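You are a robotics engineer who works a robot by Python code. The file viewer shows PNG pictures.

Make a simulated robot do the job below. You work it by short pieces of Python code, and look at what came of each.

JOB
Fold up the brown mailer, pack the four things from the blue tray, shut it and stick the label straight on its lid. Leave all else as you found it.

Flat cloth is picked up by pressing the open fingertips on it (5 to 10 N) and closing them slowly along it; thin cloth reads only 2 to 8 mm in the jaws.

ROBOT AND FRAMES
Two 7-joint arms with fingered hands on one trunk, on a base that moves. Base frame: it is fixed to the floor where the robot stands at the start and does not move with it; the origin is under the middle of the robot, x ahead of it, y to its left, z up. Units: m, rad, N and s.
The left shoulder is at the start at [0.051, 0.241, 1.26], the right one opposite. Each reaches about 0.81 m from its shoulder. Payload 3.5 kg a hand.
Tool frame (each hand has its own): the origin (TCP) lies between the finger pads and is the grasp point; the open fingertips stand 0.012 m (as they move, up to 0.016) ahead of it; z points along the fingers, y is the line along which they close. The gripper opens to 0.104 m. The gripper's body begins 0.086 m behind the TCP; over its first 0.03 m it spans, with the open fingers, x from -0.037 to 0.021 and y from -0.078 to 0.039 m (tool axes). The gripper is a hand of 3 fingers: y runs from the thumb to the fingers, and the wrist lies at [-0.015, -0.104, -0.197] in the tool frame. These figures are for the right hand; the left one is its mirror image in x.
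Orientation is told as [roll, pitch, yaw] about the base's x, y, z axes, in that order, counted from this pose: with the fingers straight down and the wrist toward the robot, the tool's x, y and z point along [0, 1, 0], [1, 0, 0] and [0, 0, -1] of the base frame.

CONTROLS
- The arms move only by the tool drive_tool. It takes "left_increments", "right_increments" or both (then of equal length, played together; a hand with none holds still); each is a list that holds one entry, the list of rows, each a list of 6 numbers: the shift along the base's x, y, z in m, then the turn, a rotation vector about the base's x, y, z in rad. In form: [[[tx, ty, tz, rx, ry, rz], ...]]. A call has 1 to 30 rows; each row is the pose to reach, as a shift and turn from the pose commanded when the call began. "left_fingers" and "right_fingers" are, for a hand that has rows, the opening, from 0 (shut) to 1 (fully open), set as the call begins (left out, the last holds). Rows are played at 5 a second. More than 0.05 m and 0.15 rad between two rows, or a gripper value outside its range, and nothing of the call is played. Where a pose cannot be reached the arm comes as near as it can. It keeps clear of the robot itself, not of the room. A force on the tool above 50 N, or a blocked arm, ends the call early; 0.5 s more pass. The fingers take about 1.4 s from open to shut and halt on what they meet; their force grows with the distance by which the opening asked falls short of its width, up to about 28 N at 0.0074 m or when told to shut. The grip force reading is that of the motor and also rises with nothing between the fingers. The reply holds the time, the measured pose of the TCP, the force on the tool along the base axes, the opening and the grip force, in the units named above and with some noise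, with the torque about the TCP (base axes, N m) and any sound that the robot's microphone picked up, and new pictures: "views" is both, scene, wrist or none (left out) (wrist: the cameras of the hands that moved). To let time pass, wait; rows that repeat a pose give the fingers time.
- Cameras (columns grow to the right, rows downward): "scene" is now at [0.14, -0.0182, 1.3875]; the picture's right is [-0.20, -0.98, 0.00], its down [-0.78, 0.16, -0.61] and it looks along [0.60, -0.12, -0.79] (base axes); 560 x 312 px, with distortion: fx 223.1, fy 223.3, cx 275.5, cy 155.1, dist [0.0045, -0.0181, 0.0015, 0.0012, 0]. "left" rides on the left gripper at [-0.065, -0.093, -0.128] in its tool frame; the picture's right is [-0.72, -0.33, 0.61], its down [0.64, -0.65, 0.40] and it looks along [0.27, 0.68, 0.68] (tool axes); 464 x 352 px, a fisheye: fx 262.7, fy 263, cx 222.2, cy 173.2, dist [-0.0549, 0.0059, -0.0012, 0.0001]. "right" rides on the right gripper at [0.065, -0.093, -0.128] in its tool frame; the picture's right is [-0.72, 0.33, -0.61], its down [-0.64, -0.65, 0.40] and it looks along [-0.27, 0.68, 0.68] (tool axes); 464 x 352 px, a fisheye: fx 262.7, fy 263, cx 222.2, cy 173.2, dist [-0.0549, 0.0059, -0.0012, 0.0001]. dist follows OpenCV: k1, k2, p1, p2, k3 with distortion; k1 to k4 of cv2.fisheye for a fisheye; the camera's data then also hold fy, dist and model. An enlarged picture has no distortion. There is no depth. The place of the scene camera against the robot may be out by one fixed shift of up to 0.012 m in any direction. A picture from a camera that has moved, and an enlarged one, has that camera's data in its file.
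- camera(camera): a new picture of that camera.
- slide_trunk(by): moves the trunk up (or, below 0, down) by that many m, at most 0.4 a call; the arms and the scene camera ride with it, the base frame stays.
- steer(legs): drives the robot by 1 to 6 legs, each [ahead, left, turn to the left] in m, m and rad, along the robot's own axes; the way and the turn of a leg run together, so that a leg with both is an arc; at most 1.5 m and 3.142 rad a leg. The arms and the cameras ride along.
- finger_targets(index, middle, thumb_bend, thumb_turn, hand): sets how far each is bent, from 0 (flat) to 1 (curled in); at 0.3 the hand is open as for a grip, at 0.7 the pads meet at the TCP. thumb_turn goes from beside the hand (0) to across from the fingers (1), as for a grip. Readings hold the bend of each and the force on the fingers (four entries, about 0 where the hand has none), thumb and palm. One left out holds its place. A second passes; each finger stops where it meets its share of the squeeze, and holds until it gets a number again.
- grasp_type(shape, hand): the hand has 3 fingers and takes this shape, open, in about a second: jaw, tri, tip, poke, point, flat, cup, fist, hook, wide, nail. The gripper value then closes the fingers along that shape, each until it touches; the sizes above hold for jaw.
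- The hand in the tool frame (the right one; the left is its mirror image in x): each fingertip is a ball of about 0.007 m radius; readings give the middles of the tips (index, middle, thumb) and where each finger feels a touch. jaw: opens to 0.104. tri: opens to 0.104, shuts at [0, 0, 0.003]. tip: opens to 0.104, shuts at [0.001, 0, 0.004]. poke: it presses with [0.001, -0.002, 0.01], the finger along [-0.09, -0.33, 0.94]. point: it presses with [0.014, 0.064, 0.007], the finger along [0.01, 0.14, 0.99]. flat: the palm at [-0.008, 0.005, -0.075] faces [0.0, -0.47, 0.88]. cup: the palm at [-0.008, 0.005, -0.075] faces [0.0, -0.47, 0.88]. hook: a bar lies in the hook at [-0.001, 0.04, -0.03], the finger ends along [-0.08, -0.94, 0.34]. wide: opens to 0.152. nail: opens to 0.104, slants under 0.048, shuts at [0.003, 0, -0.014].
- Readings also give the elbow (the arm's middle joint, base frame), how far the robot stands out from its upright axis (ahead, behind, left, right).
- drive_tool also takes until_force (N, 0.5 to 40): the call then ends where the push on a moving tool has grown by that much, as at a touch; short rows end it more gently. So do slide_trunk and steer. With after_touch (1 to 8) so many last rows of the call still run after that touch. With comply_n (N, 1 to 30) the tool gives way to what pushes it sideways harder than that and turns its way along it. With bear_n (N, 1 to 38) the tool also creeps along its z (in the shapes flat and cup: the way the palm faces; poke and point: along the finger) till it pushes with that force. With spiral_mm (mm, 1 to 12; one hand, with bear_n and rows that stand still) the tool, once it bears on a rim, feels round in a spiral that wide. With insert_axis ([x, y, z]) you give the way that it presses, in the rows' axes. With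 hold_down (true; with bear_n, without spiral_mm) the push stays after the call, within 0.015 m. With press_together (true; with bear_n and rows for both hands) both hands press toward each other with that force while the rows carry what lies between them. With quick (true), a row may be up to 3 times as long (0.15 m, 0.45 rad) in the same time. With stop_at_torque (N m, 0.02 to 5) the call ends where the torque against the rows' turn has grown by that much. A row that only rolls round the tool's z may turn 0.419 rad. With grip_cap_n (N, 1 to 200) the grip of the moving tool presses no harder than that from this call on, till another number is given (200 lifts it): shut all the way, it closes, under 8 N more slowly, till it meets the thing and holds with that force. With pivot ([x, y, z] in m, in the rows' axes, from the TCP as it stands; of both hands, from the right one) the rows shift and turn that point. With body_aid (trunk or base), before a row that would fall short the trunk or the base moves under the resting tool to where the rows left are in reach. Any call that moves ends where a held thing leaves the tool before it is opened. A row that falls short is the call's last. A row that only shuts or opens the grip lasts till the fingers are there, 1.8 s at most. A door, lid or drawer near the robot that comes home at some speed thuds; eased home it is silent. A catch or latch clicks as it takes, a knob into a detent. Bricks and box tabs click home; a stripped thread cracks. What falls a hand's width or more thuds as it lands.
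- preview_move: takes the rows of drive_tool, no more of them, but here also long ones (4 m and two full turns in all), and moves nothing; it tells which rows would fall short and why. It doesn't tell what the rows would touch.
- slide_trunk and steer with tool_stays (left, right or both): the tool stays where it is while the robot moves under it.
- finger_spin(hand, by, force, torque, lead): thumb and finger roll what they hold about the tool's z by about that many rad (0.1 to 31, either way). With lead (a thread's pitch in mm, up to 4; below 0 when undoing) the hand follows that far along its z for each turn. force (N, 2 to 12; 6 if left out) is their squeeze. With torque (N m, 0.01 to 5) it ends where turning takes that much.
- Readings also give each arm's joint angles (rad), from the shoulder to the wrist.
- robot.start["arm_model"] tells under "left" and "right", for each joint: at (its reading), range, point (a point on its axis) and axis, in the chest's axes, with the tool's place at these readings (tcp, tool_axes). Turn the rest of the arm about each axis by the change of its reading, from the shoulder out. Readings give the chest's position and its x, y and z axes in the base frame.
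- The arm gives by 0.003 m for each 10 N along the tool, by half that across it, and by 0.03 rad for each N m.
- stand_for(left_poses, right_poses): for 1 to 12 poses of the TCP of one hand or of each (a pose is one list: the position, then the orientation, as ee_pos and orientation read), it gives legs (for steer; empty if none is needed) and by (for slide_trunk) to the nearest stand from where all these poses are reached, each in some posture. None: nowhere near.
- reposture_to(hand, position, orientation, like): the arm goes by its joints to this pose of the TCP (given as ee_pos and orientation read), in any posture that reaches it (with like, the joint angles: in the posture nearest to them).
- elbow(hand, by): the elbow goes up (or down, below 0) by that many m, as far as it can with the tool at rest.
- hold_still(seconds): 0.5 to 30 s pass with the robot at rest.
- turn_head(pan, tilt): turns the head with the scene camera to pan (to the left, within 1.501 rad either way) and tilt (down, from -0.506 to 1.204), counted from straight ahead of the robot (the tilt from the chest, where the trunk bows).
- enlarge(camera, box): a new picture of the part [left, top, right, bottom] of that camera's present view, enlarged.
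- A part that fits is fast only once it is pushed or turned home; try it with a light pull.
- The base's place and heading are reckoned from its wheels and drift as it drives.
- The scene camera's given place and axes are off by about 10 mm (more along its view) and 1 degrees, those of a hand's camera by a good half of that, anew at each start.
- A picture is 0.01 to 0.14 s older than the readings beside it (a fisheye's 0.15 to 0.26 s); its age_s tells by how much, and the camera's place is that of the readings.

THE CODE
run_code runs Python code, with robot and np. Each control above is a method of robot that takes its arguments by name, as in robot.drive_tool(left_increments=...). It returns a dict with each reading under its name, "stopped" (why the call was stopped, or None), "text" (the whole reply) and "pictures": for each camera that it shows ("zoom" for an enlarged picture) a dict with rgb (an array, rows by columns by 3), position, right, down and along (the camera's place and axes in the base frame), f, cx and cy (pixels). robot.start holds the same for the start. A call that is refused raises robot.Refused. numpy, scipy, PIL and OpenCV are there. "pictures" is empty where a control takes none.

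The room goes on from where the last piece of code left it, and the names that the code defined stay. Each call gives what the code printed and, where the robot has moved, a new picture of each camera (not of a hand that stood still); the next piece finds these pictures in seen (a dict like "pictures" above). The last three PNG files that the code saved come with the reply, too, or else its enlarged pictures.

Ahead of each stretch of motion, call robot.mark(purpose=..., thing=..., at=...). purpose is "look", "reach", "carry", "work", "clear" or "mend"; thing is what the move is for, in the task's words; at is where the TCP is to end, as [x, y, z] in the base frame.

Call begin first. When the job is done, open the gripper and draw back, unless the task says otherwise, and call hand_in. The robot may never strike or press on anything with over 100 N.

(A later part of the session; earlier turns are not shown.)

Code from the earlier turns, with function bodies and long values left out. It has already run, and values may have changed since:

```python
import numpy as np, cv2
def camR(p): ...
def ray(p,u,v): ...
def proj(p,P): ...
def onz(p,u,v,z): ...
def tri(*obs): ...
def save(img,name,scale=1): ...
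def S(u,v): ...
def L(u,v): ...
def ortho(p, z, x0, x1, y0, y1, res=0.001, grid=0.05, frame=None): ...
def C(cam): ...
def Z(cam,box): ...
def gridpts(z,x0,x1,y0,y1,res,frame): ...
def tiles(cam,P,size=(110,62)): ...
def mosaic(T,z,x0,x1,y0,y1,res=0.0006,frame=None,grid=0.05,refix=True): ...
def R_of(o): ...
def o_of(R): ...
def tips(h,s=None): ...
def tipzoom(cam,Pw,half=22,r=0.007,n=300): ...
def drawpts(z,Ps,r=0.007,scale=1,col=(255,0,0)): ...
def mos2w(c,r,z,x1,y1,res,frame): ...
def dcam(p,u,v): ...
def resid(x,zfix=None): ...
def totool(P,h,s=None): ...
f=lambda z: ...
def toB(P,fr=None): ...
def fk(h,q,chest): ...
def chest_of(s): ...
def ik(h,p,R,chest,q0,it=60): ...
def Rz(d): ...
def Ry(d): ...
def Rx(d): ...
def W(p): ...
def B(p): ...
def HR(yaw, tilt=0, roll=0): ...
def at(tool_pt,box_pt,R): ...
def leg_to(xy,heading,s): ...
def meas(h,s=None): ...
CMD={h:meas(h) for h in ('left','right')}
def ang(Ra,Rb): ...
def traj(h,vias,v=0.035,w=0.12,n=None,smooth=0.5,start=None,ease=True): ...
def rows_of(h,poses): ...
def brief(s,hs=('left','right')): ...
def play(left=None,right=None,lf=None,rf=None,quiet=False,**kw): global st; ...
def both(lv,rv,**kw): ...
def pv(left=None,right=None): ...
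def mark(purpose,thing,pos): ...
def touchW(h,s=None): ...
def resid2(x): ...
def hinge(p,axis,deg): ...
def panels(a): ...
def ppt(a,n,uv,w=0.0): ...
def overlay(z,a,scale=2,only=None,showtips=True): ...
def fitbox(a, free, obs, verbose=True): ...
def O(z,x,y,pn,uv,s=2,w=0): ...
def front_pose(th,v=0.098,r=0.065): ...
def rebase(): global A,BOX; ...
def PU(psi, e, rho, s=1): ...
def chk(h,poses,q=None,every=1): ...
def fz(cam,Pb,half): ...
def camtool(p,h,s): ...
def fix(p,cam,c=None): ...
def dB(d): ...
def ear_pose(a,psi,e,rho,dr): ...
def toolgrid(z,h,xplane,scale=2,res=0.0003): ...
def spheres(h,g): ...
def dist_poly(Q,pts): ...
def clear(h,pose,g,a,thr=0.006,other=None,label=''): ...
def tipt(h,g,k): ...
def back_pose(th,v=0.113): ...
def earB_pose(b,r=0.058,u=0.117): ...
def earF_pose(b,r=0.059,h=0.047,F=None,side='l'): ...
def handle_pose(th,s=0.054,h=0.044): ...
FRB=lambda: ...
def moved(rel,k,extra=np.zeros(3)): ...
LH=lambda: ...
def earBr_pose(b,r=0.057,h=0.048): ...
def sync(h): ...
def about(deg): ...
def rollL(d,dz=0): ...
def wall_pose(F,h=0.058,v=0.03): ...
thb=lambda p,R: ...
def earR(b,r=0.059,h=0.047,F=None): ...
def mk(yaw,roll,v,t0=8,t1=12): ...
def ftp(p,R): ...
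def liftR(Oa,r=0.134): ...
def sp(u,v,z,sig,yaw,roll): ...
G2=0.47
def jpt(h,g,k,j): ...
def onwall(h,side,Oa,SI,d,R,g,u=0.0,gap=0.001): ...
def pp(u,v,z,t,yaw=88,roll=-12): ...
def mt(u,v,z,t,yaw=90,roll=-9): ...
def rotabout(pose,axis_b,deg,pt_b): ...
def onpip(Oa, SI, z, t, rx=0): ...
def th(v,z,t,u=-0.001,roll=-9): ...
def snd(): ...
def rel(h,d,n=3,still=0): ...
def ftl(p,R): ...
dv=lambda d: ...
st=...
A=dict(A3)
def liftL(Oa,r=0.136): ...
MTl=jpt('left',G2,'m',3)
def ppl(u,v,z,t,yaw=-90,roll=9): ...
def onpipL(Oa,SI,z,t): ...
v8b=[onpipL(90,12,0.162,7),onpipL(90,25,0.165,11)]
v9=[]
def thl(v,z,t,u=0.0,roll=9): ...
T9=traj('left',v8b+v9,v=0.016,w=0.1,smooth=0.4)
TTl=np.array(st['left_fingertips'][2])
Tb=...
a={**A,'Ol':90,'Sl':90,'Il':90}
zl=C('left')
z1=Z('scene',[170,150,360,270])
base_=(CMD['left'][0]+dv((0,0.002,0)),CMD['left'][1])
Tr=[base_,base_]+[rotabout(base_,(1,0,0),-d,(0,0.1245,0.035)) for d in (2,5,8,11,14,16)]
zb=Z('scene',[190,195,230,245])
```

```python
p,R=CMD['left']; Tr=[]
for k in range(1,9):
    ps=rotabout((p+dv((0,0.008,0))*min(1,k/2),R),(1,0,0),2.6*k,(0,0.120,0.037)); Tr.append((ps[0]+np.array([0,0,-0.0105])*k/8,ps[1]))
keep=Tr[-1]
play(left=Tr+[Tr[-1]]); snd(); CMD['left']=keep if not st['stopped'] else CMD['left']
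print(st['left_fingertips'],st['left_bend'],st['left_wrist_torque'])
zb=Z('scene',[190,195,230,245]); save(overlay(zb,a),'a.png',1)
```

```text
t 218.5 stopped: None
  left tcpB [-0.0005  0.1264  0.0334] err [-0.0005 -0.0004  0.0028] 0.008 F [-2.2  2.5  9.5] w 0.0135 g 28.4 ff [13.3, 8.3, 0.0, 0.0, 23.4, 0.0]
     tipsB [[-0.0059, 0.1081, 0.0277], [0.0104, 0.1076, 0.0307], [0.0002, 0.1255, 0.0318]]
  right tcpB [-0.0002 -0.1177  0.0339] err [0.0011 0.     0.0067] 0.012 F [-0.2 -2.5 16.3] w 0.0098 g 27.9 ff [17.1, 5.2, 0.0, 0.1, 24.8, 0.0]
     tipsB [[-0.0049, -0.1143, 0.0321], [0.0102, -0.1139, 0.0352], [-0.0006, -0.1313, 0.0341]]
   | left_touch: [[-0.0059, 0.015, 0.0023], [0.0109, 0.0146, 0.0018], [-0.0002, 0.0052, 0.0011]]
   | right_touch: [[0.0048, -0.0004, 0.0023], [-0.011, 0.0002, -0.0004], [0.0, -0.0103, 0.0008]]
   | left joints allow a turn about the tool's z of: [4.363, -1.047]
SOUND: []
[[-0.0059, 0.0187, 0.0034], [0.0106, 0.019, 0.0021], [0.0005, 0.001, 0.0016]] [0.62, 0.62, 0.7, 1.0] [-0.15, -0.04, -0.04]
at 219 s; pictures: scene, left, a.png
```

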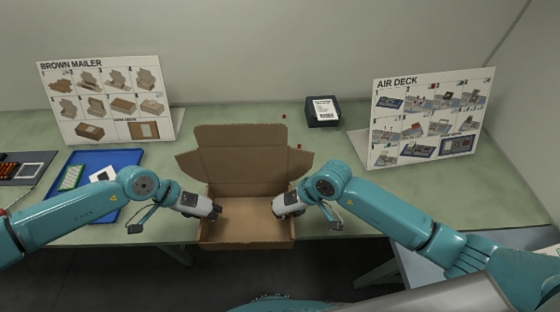

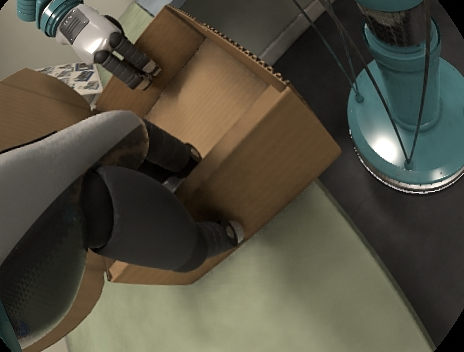

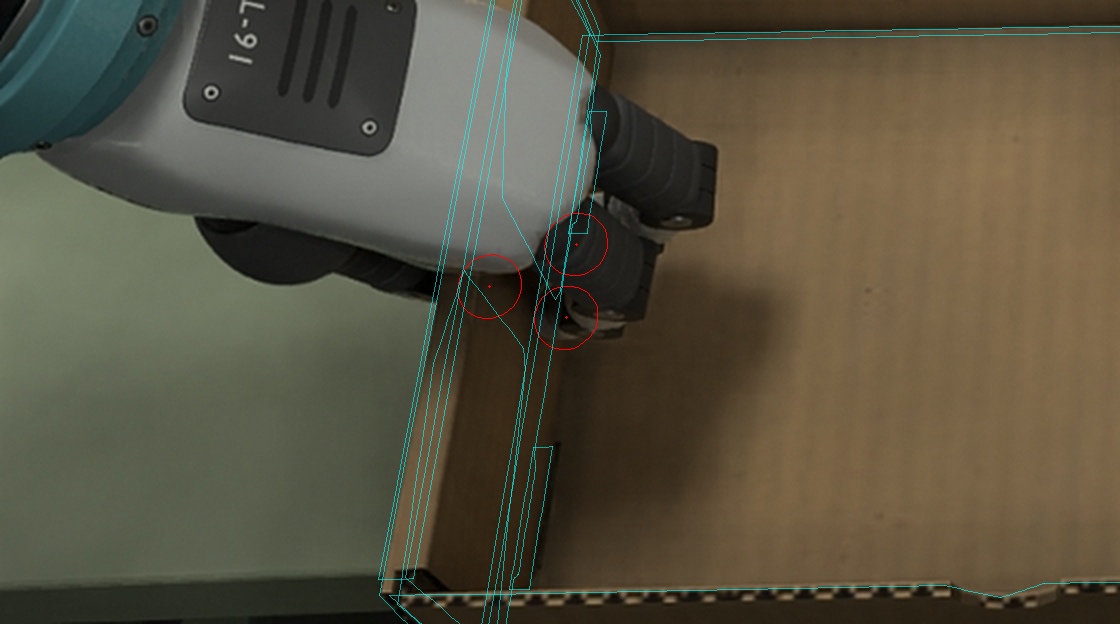

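```python
p,R=CMD['left']; Tr=[]
for k in range(1,6):
    ps=rotabout((p+dv((0,0.001,0))*k/5,R),(1,0,0),0.6*k,(0,0.117,0.030)); Tr.append((ps[0]+np.array([0,0,-0.006])*k/5,ps[1]))
keep=Tr[-1]
play(left=Tr+[Tr[-1]]); snd(); CMD['left']=keep if not st['stopped'] else CMD['left']
print(st['left_fingertips'],st['left_bend'],st['left_wrist_torque'])
zb=Z('scene',[190,195,230,245]); save(overlay(zb,a),'a.png',1)
z2=fz('right',(0,0.115,0.03),55); save(z2['rgb'],'c.png',2)
```

```text
t 219.9 stopped: None
  left tcpB [0.0007 0.1268 0.0337] err [ 0.0007 -0.0009  0.0085] 0.015 F [-4.   1.9 19.4] w 0.0135 g 27.6 ff [16.2, 7.9, 0.1, 0.0, 26.3, 0.0]
     tipsB [[-0.0051, 0.1093, 0.0283], [0.0116, 0.1082, 0.0301], [-0.0006, 0.1267, 0.0328]]
  right tcpB [-0.0004 -0.1178  0.0339] err [ 0.001  -0.0001  0.0067] 0.012 F [ 0.9 -1.2 15.2] w 0.0098 g 27.8 ff [17.2, 5.4, 0.0, 0.1, 24.7, 0.0]
     tipsB [[-0.0052, -0.1141, 0.0311], [0.0101, -0.114, 0.0353], [-0.0007, -0.1314, 0.0341]]
   | left_touch: [[-0.007, 0.0148, 0.0029], [0.0105, 0.014, 0.0023], [-0.0007, 0.0052, 0.001]]
   | right_touch: [[0.0049, 0.0, 0.0015], [-0.0105, -0.0004, 0.0002], [0.001, -0.0103, 0.0015]]
   | left joints allow a turn about the tool's z of: [4.363, -0.873]
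SOUND: []
[[-0.0062, 0.018, 0.0022], [0.0106, 0.019, 0.0021], [-0.0014, 0.0002, 0.0007]] [0.63, 0.63, 0.7, 1.0] [-0.25, -0.05, -0.04]
at 220 s; pictures: scene, a.png, c.png
```

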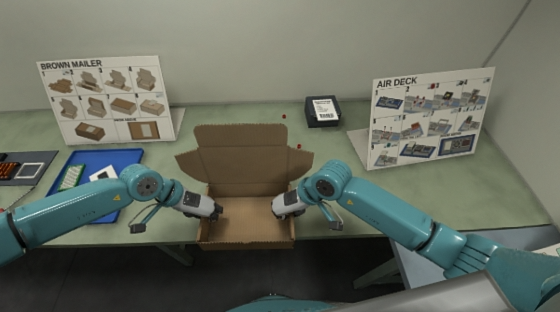

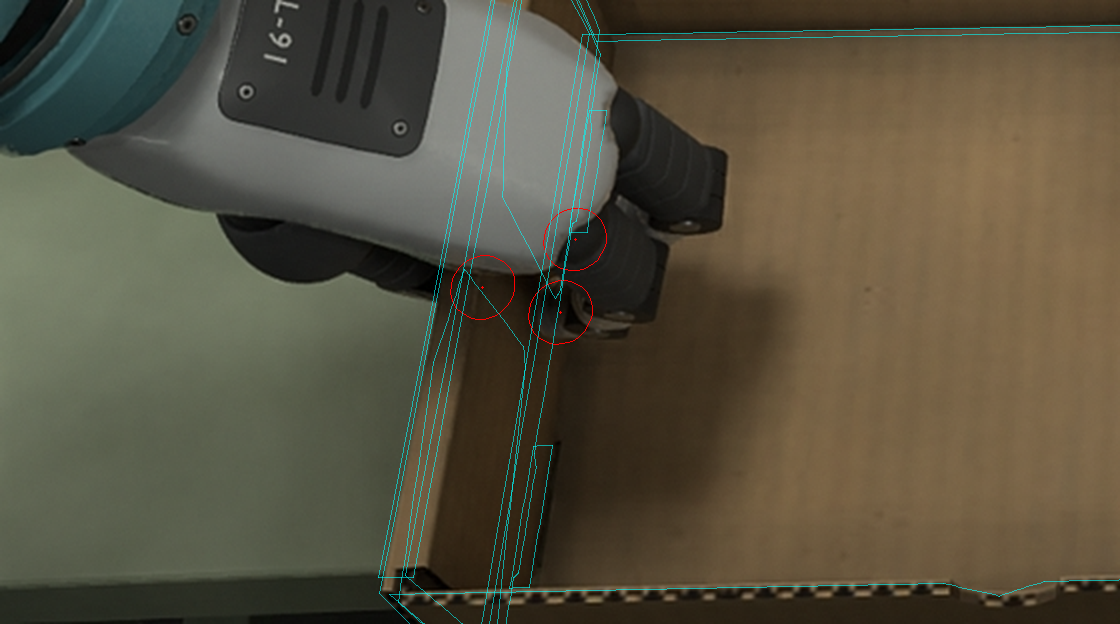

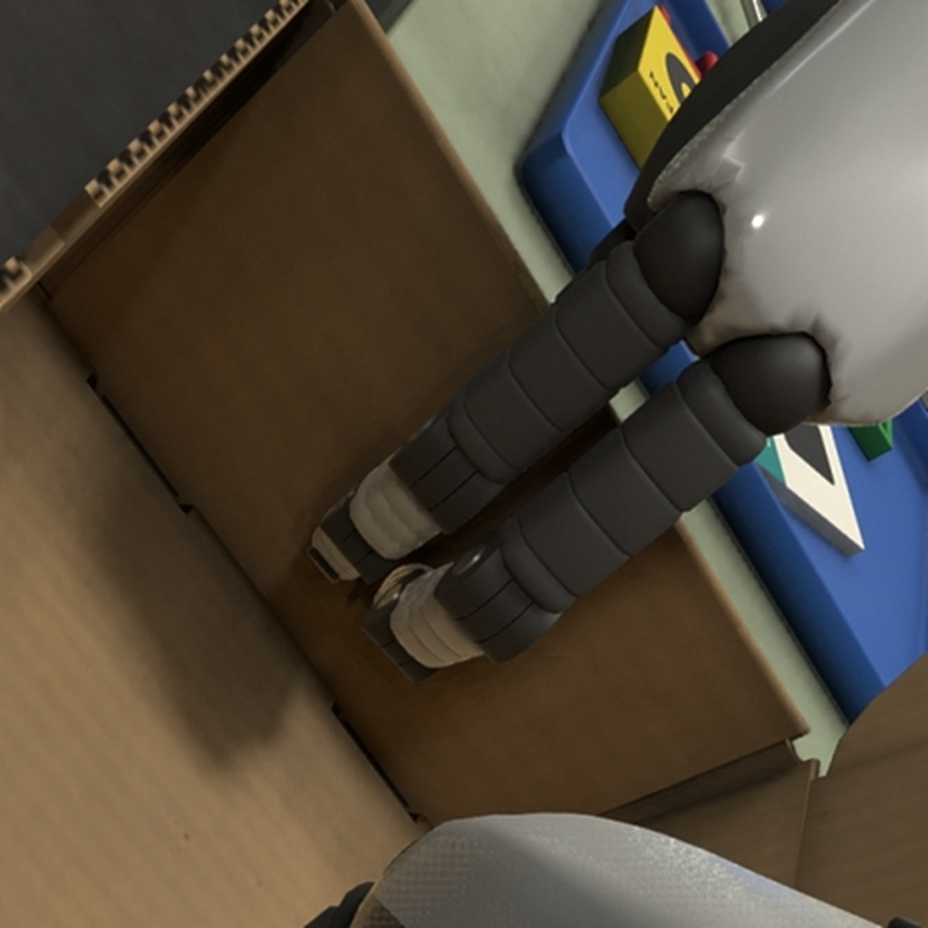

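```python
z2=fz('right',(-0.042,0.112,0.003),18); save(z2['rgb'],'a.png',2)
z2=fz('right',(0.042,0.112,0.003),18); save(z2['rgb'],'b.png',2)
z2=fz('left',(-0.075,0.117,0.075),30); save(z2['rgb'],'c.png',2)
```

```text
at 220 s; pictures: a.png, b.png, c.png
```

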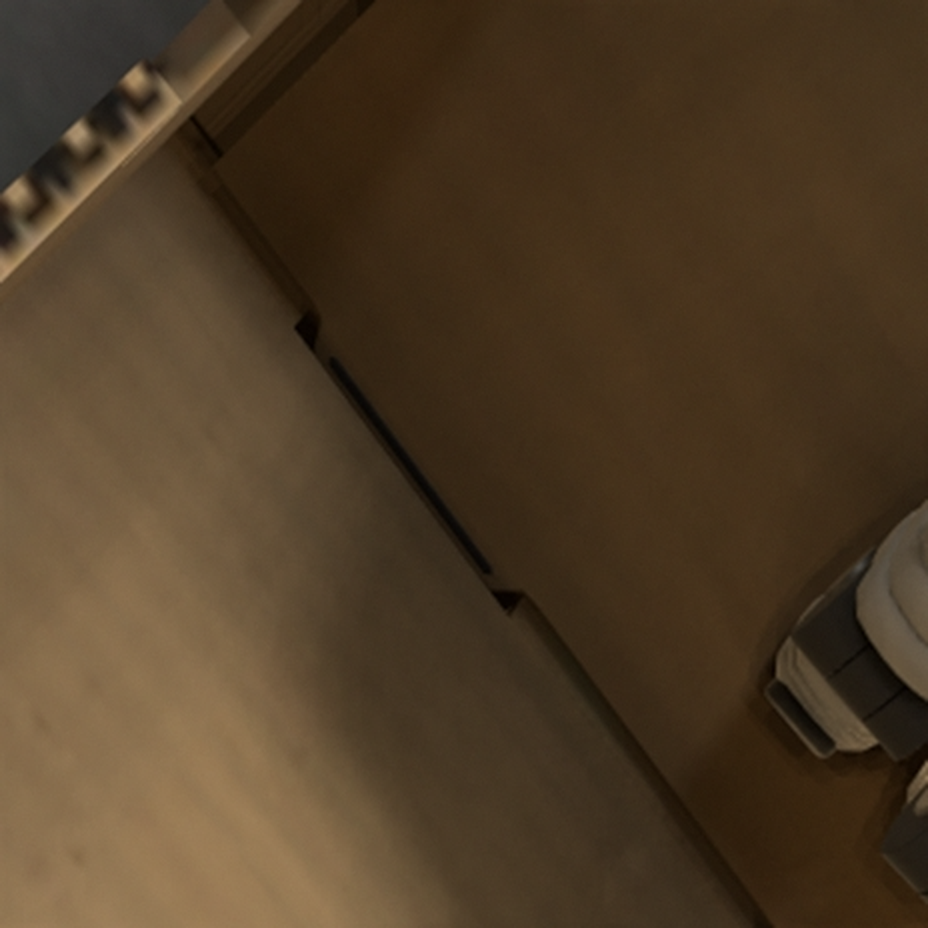

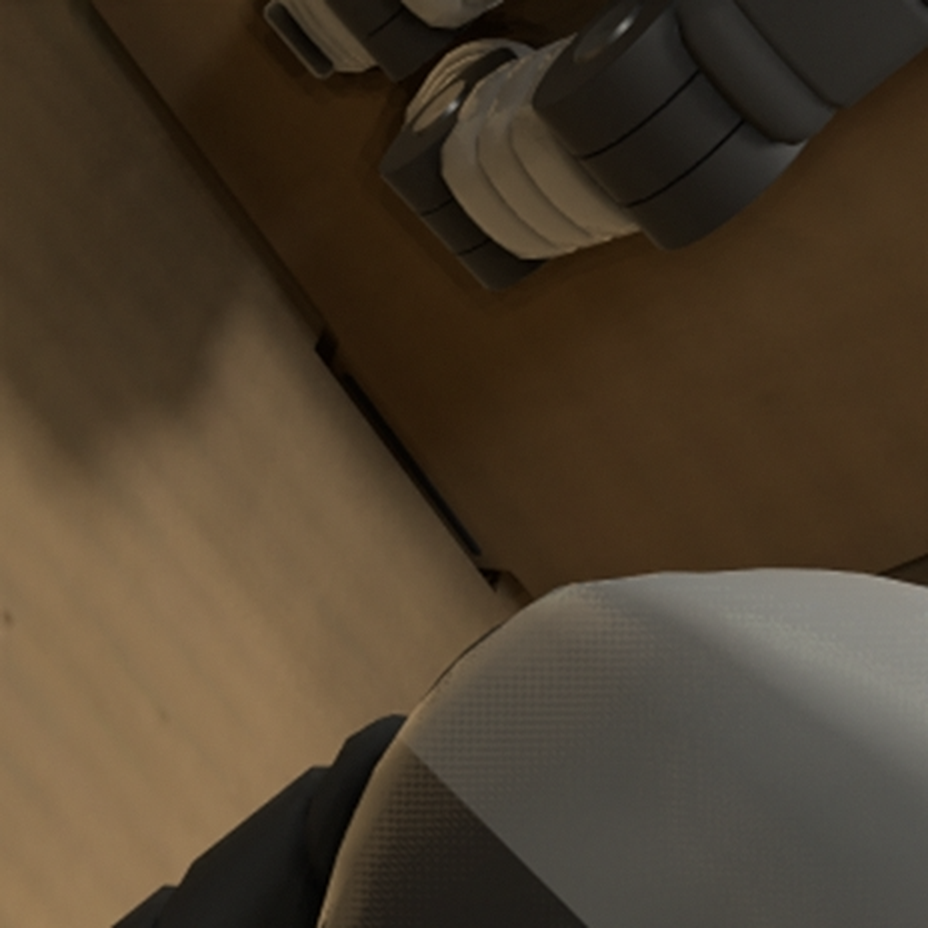

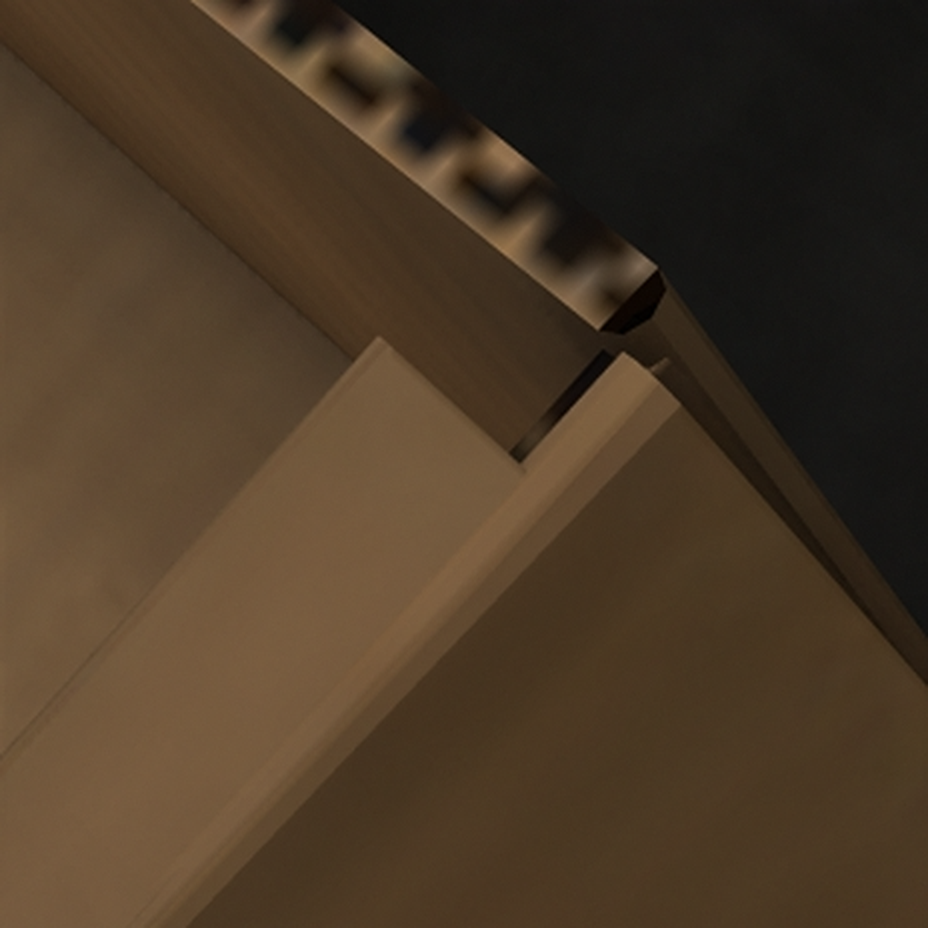

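```python
p,R=CMD['left']; Tr=[]
for k in range(1,6):
    ps=rotabout((p+dv((-0.001,0.0,0))*k/5,R),(1,0,0),1.2*k,(0,0.122,0.026)); Tr.append((ps[0]+np.array([0,0,-0.004])*k/5,ps[1]))
keep=Tr[-1]
play(left=Tr+[Tr[-1]]); snd(); CMD['left']=keep if not st['stopped'] else CMD['left']
print(st['left_fingertips'],st['left_bend'],st['left_wrist_torque'])
z2=fz('right',(-0.042,0.112,0.003),18); save(z2['rgb'],'a.png',1)
z2=fz('right',(0.042,0.112,0.003),18); save(z2['rgb'],'b.png',1)
```

```text
t 221.2 stopped: None
  left tcpB [0.0007 0.1254 0.0336] err [ 0.0017 -0.0023  0.0118] 0.024 F [-4.3  1.4 28.4] w 0.0134 g 28.0 ff [17.4, 8.7, 0.1, 0.0, 28.2, 0.0]
     tipsB [[-0.0049, 0.1086, 0.0265], [0.0126, 0.1083, 0.0295], [-0.0004, 0.1271, 0.0316]]
  right tcpB [-0.0004 -0.1179  0.0339] err [ 0.0009 -0.0002  0.0067] 0.012 F [ 1.5 -1.7 15.2] w 0.0098 g 28.1 ff [17.5, 5.6, 0.0, 0.0, 24.4, 0.0]
     tipsB [[-0.0052, -0.1142, 0.0311], [0.0101, -0.1141, 0.0353], [-0.0007, -0.1315, 0.0341]]
   | left_touch: [[-0.0072, 0.0136, 0.0026], [0.0117, 0.0144, 0.0028], [-0.0014, 0.0039, 0.0008]]
   | right_touch: [[0.0048, 0.0003, 0.0023], [-0.0113, -0.0002, -0.0001], [0.0001, -0.0103, 0.0011]]
   | left joints allow a turn about the tool's z of: [4.538, -0.698]
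SOUND: []
[[-0.0062, 0.018, 0.0022], [0.0116, 0.0178, 0.0013], [-0.0014, -0.0012, 0.0022]] [0.63, 0.63, 0.7, 1.0] [-0.35, -0.07, -0.03]
at 221 s; pictures: scene, left, a.png, b.png
```

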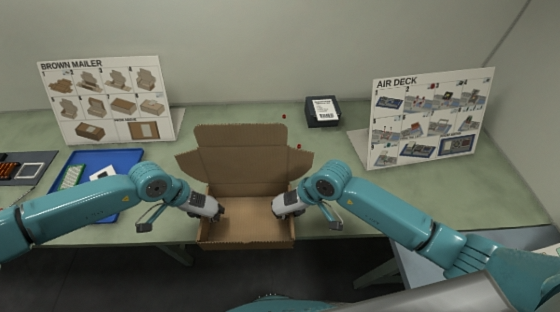

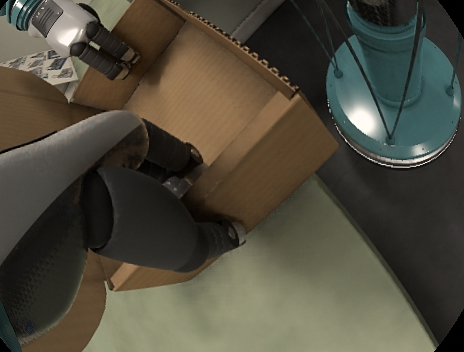

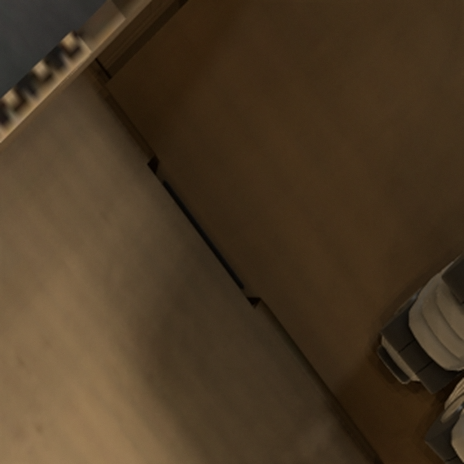

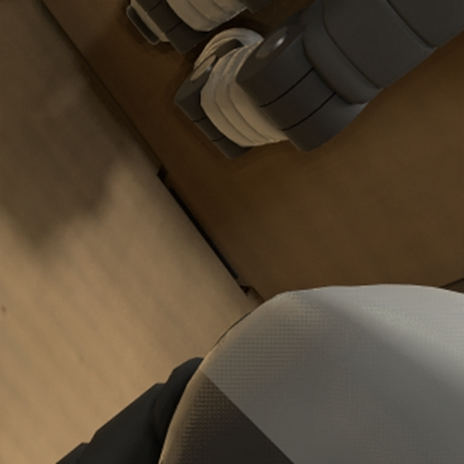

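```python
z2=fz('left',(-0.042,-0.118,0.003),18); save(z2['rgb'],'a.png',2)
z3=fz('left',(0.075,0.117,0.075),35); save(z3['rgb'],'b.png',2)
z4=fz('right',(0.078,0.115,0.075),18); save(z4['rgb'],'c.png',2)
```

```text
at 221 s; pictures: a.png, b.png, c.png
```

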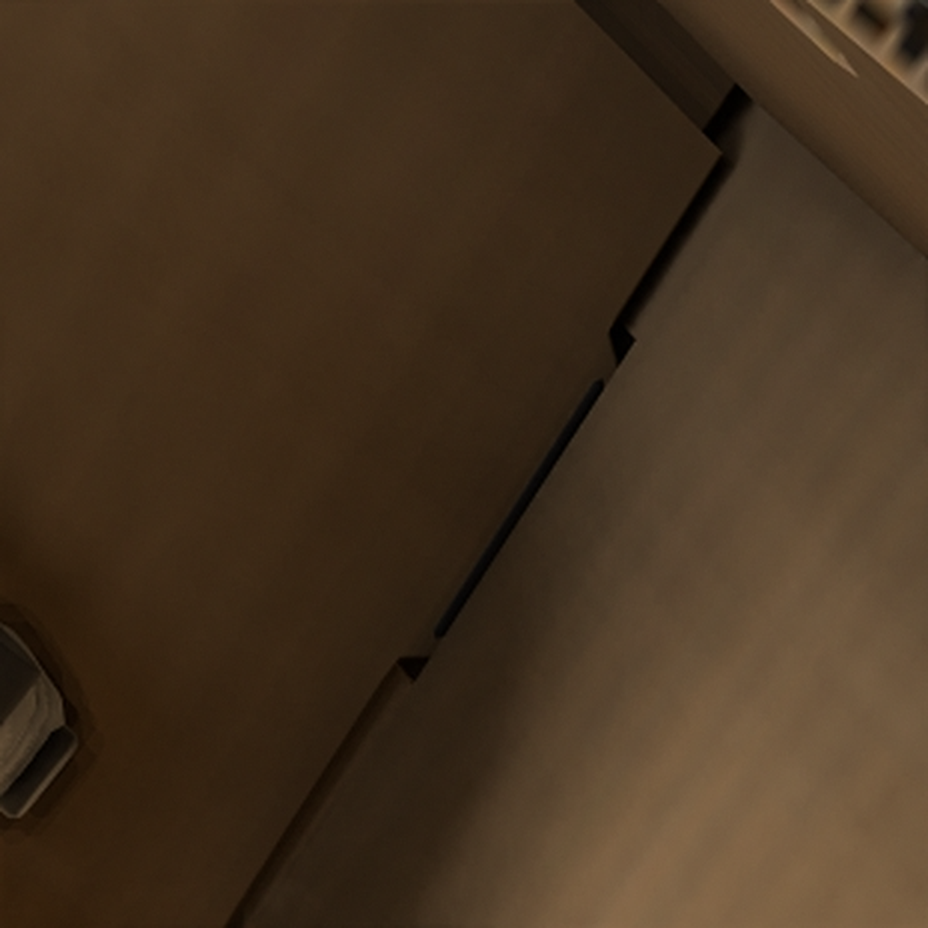

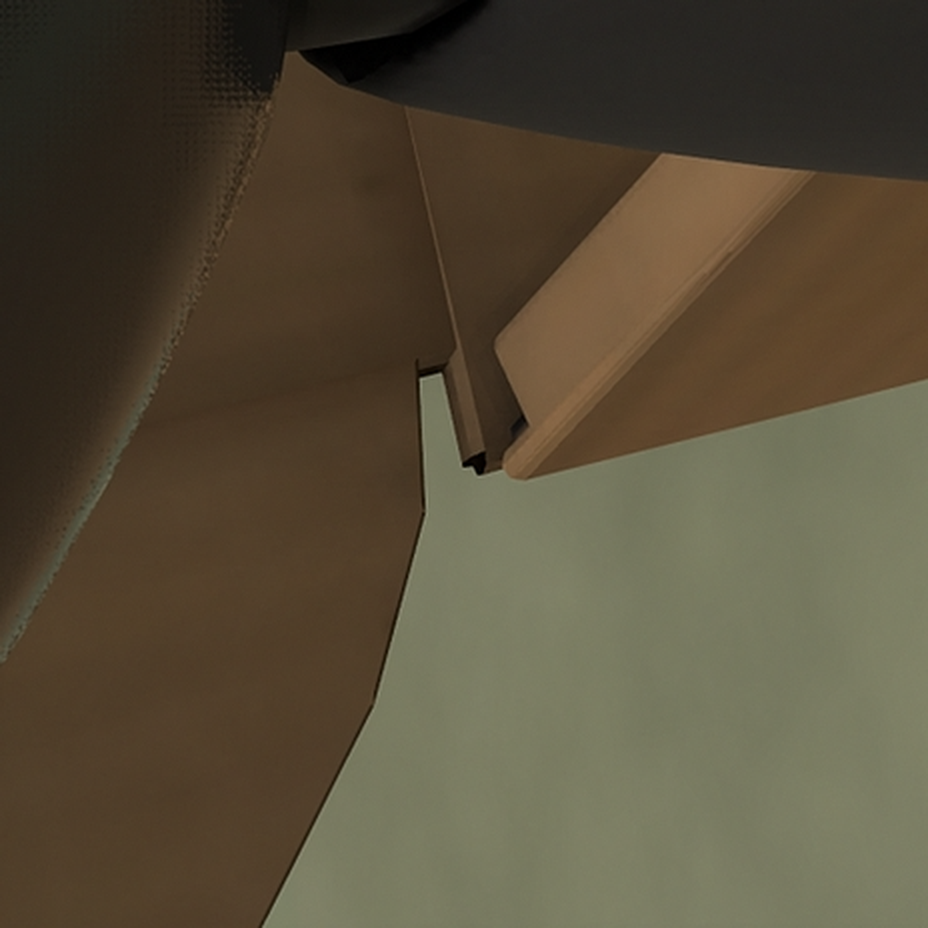

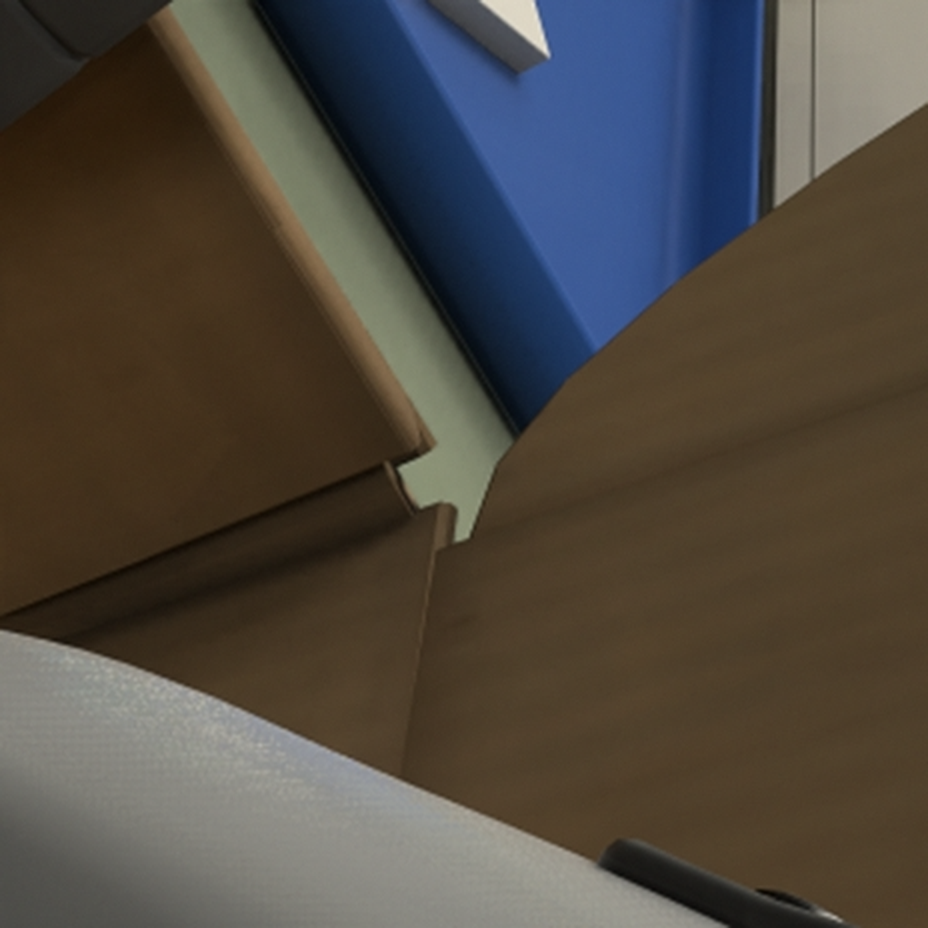

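```python
play(right=rel('right',(0,0,0.006),2,3),rf=0.2); snd()
z2=fz('right',(-0.042,0.112,0.003),18); save(z2['rgb'],'a.png',1)
z1=Z('scene',[170,150,360,270]); save(overlay(z1,a),'b.png',1)
```

```text
t 223.2 stopped: None
  left tcpB [0.0011 0.1252 0.0335] err [ 0.0021 -0.0025  0.0117] 0.024 F [-4.3  2.3 28.7] w 0.0135 g 28.3 ff [17.2, 8.7, 0.1, 0.1, 28.3, 0.0]
     tipsB [[-0.0046, 0.1084, 0.0264], [0.013, 0.1081, 0.0294], [-0.0, 0.1269, 0.0315]]
  right tcpB [-0.0015 -0.1195  0.0324] err [-0.0002 -0.0017 -0.0008] 0.017 F [0.6 0.7 0.1] w 0.0215 g 0.1 ff [0.0, 0.1, 0.0, 0.1, 0.1, 0.1]
     tipsB [[-0.0067, -0.1039, 0.026], [0.0094, -0.1036, 0.0273], [-0.0011, -0.1383, 0.0321]]
   | left_mean force: [-4.95, 0.88, 28.48]
   | left_touch: [[-0.0071, 0.0144, 0.0029], [0.0107, 0.0147, 0.0031], [-0.0009, 0.004, 0.0001]]
   | right_mean force: [0.12, 0.26, 0.24]
   | right joints allow a turn about the tool's z of: [0.524, -4.887]
SOUND: []
at 223 s; pictures: scene, right, a.png, b.png
```

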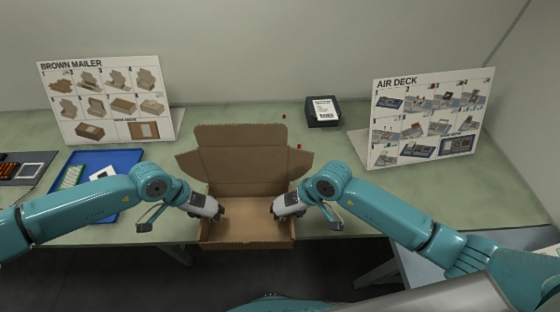

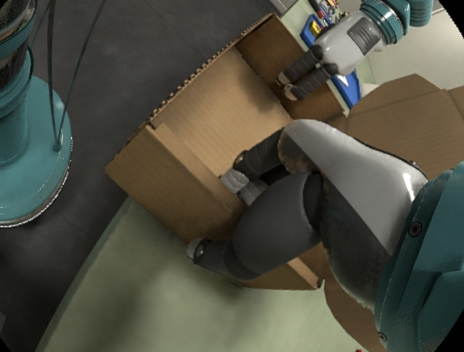

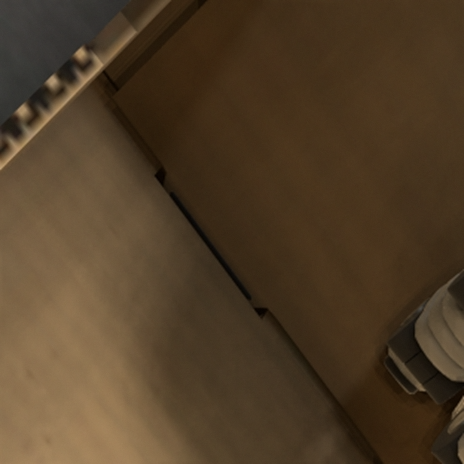

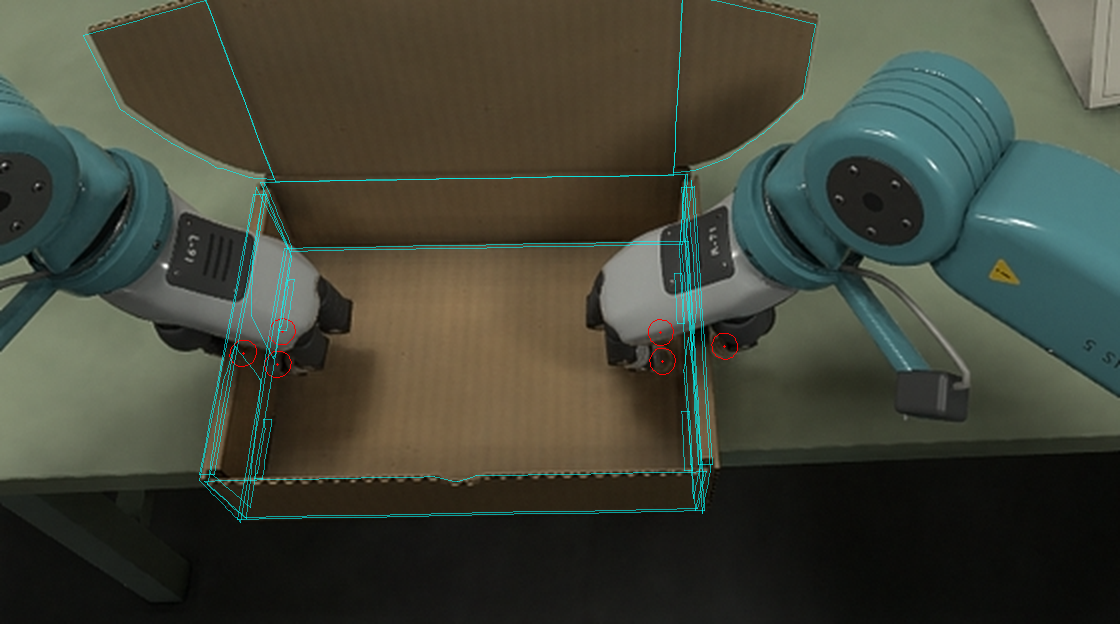

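```python
play(left=rel('left',(0.001,-0.002,0.0105),3,0)); snd()
z2=fz('right',(-0.042,0.112,0.003),18); save(z2['rgb'],'a.png',1)
play(left=rel('left',(0,-0.001,0.0),1,2),lf=0.22); snd()
print(st['left_fingertips'])
z2=fz('right',(-0.042,0.112,0.003),18); save(z2['rgb'],'b.png',1)
z2=fz('right',(0,0.115,0.03),55); save(z2['rgb'],'c.png',2)
```

```text
t 224.1 stopped: None
  left tcpB [0.0021 0.125  0.0348] err [ 0.0021 -0.0008  0.0025] 0.012 F [-3.2  0.5  7. ] w 0.0128 g 28.1 ff [15.6, 7.8, 0.0, 0.0, 23.8, 0.0]
     tipsB [[-0.0047, 0.1078, 0.0274], [0.0134, 0.1079, 0.0298], [0.0011, 0.1256, 0.0319]]
  right tcpB [-0.0009 -0.12    0.0324] err [ 0.0005 -0.0016 -0.0005] 0.010 F [ 0.6  0.7 -0.3] w 0.0216 g 0.0 ff [0.0, 0.1, 0.0, 0.0, 0.1, 0.0]
     tipsB [[-0.0061, -0.1045, 0.026], [0.01, -0.1041, 0.0273], [-0.0005, -0.1388, 0.0321]]
   | left_touch: [[-0.0064, 0.0153, 0.0028], [0.0111, 0.0141, 0.0026], [-0.0012, 0.0042, 0.0014]]
   | left joints allow a turn about the tool's z of: [4.538, -0.698]
SOUND: []
t 225.9 stopped: None
  left tcpB [-0.0004  0.1246  0.0322] err [-0.0004 -0.0002 -0.0001] 0.009 F [ 0.1 -0.4 -0.8] w 0.024 g 0.1 ff [0.3, 0.2, 0.0, 0.0, 0.0, 0.0]
     tipsB [[-0.0057, 0.1077, 0.0221], [0.0115, 0.1076, 0.0247], [-0.0007, 0.1438, 0.034]]
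  right tcpB [-0.0007 -0.12    0.0321] err [ 0.0007 -0.0016 -0.0008] 0.010 F [-0.2  0.5 -0.2] w 0.0216 g 0.0 ff [0.0, 0.0, 0.0, 0.1, 0.0, 0.0]
     tipsB [[-0.0059, -0.1045, 0.0257], [0.0102, -0.1041, 0.027], [-0.0003, -0.1388, 0.0318]]
   | left_mean force: [-0.24, -0.13, 0.87]
   | right_mean force: [-0.18, 0.26, -0.19]
   | left joints allow a turn about the tool's z of: [4.538, -0.698]
SOUND: []
[[-0.006, 0.0188, 0.0048], [0.0113, 0.0184, 0.0042], [-0.0005, -0.0191, 0.0031]]
at 226 s; pictures: scene, left, a.png, b.png, c.png
```

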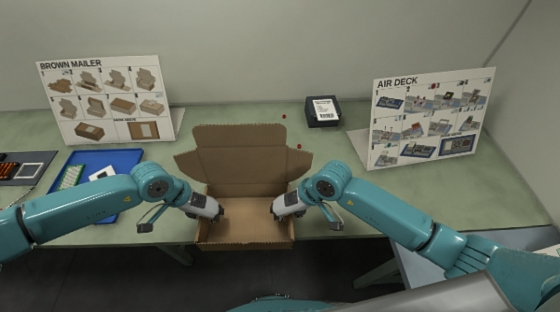

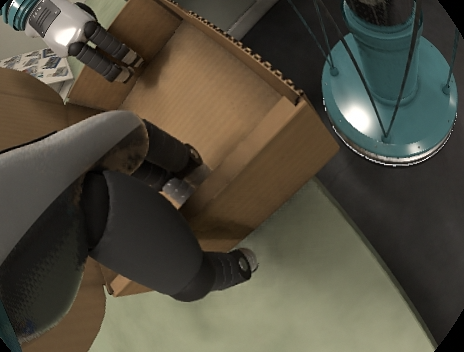

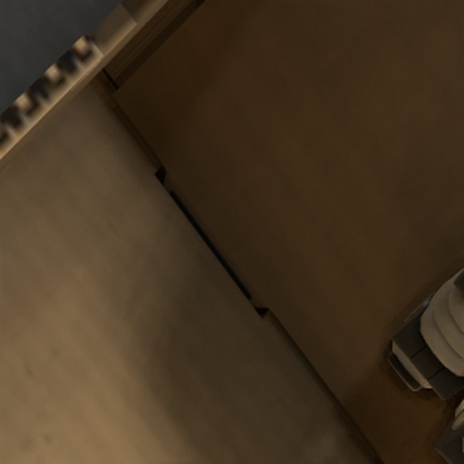

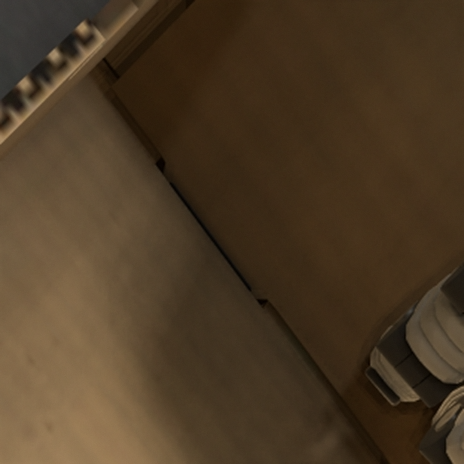

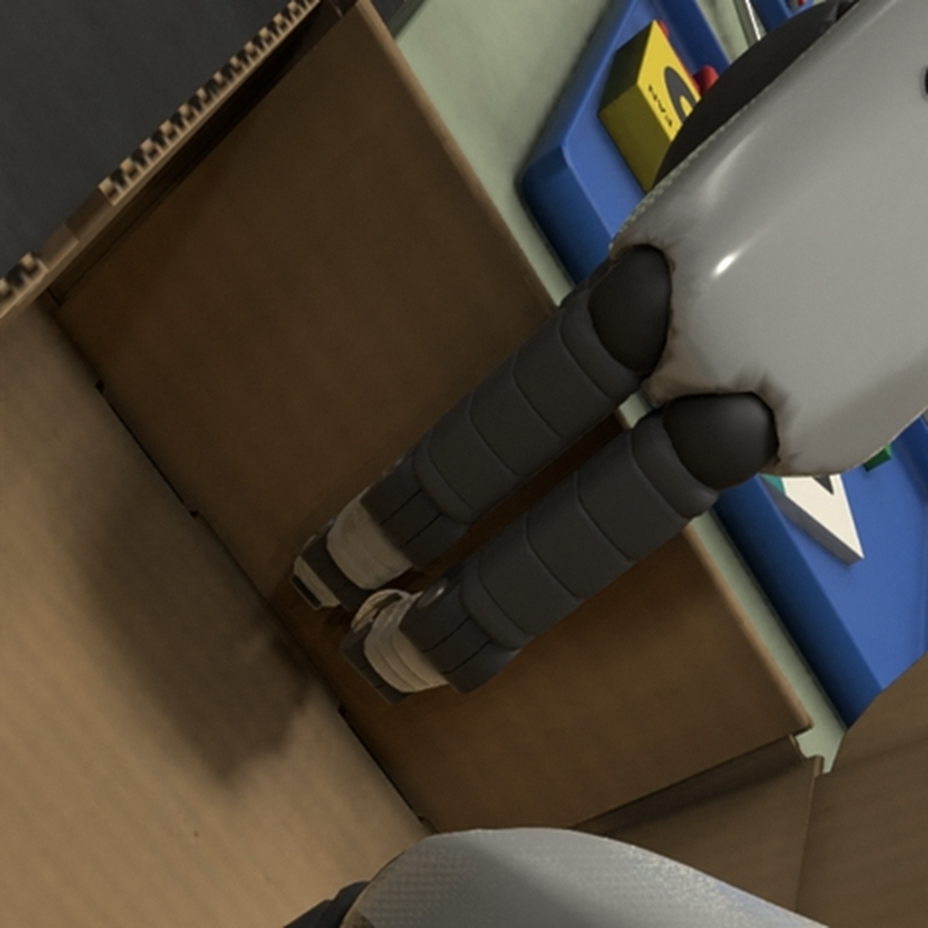

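```python
zb=Z('scene',[190,195,230,245]); save(overlay(zb,a),'a.png',1)
z2=fz('left',(-0.075,0.117,0.075),30); save(overlay(z2,a),'b.png',1)
z3=fz('right',(-0.075,0.117,0.075),20); save(overlay(z3,a),'c.png',1)
```

```text
at 226 s; pictures: a.png, b.png, c.png
```

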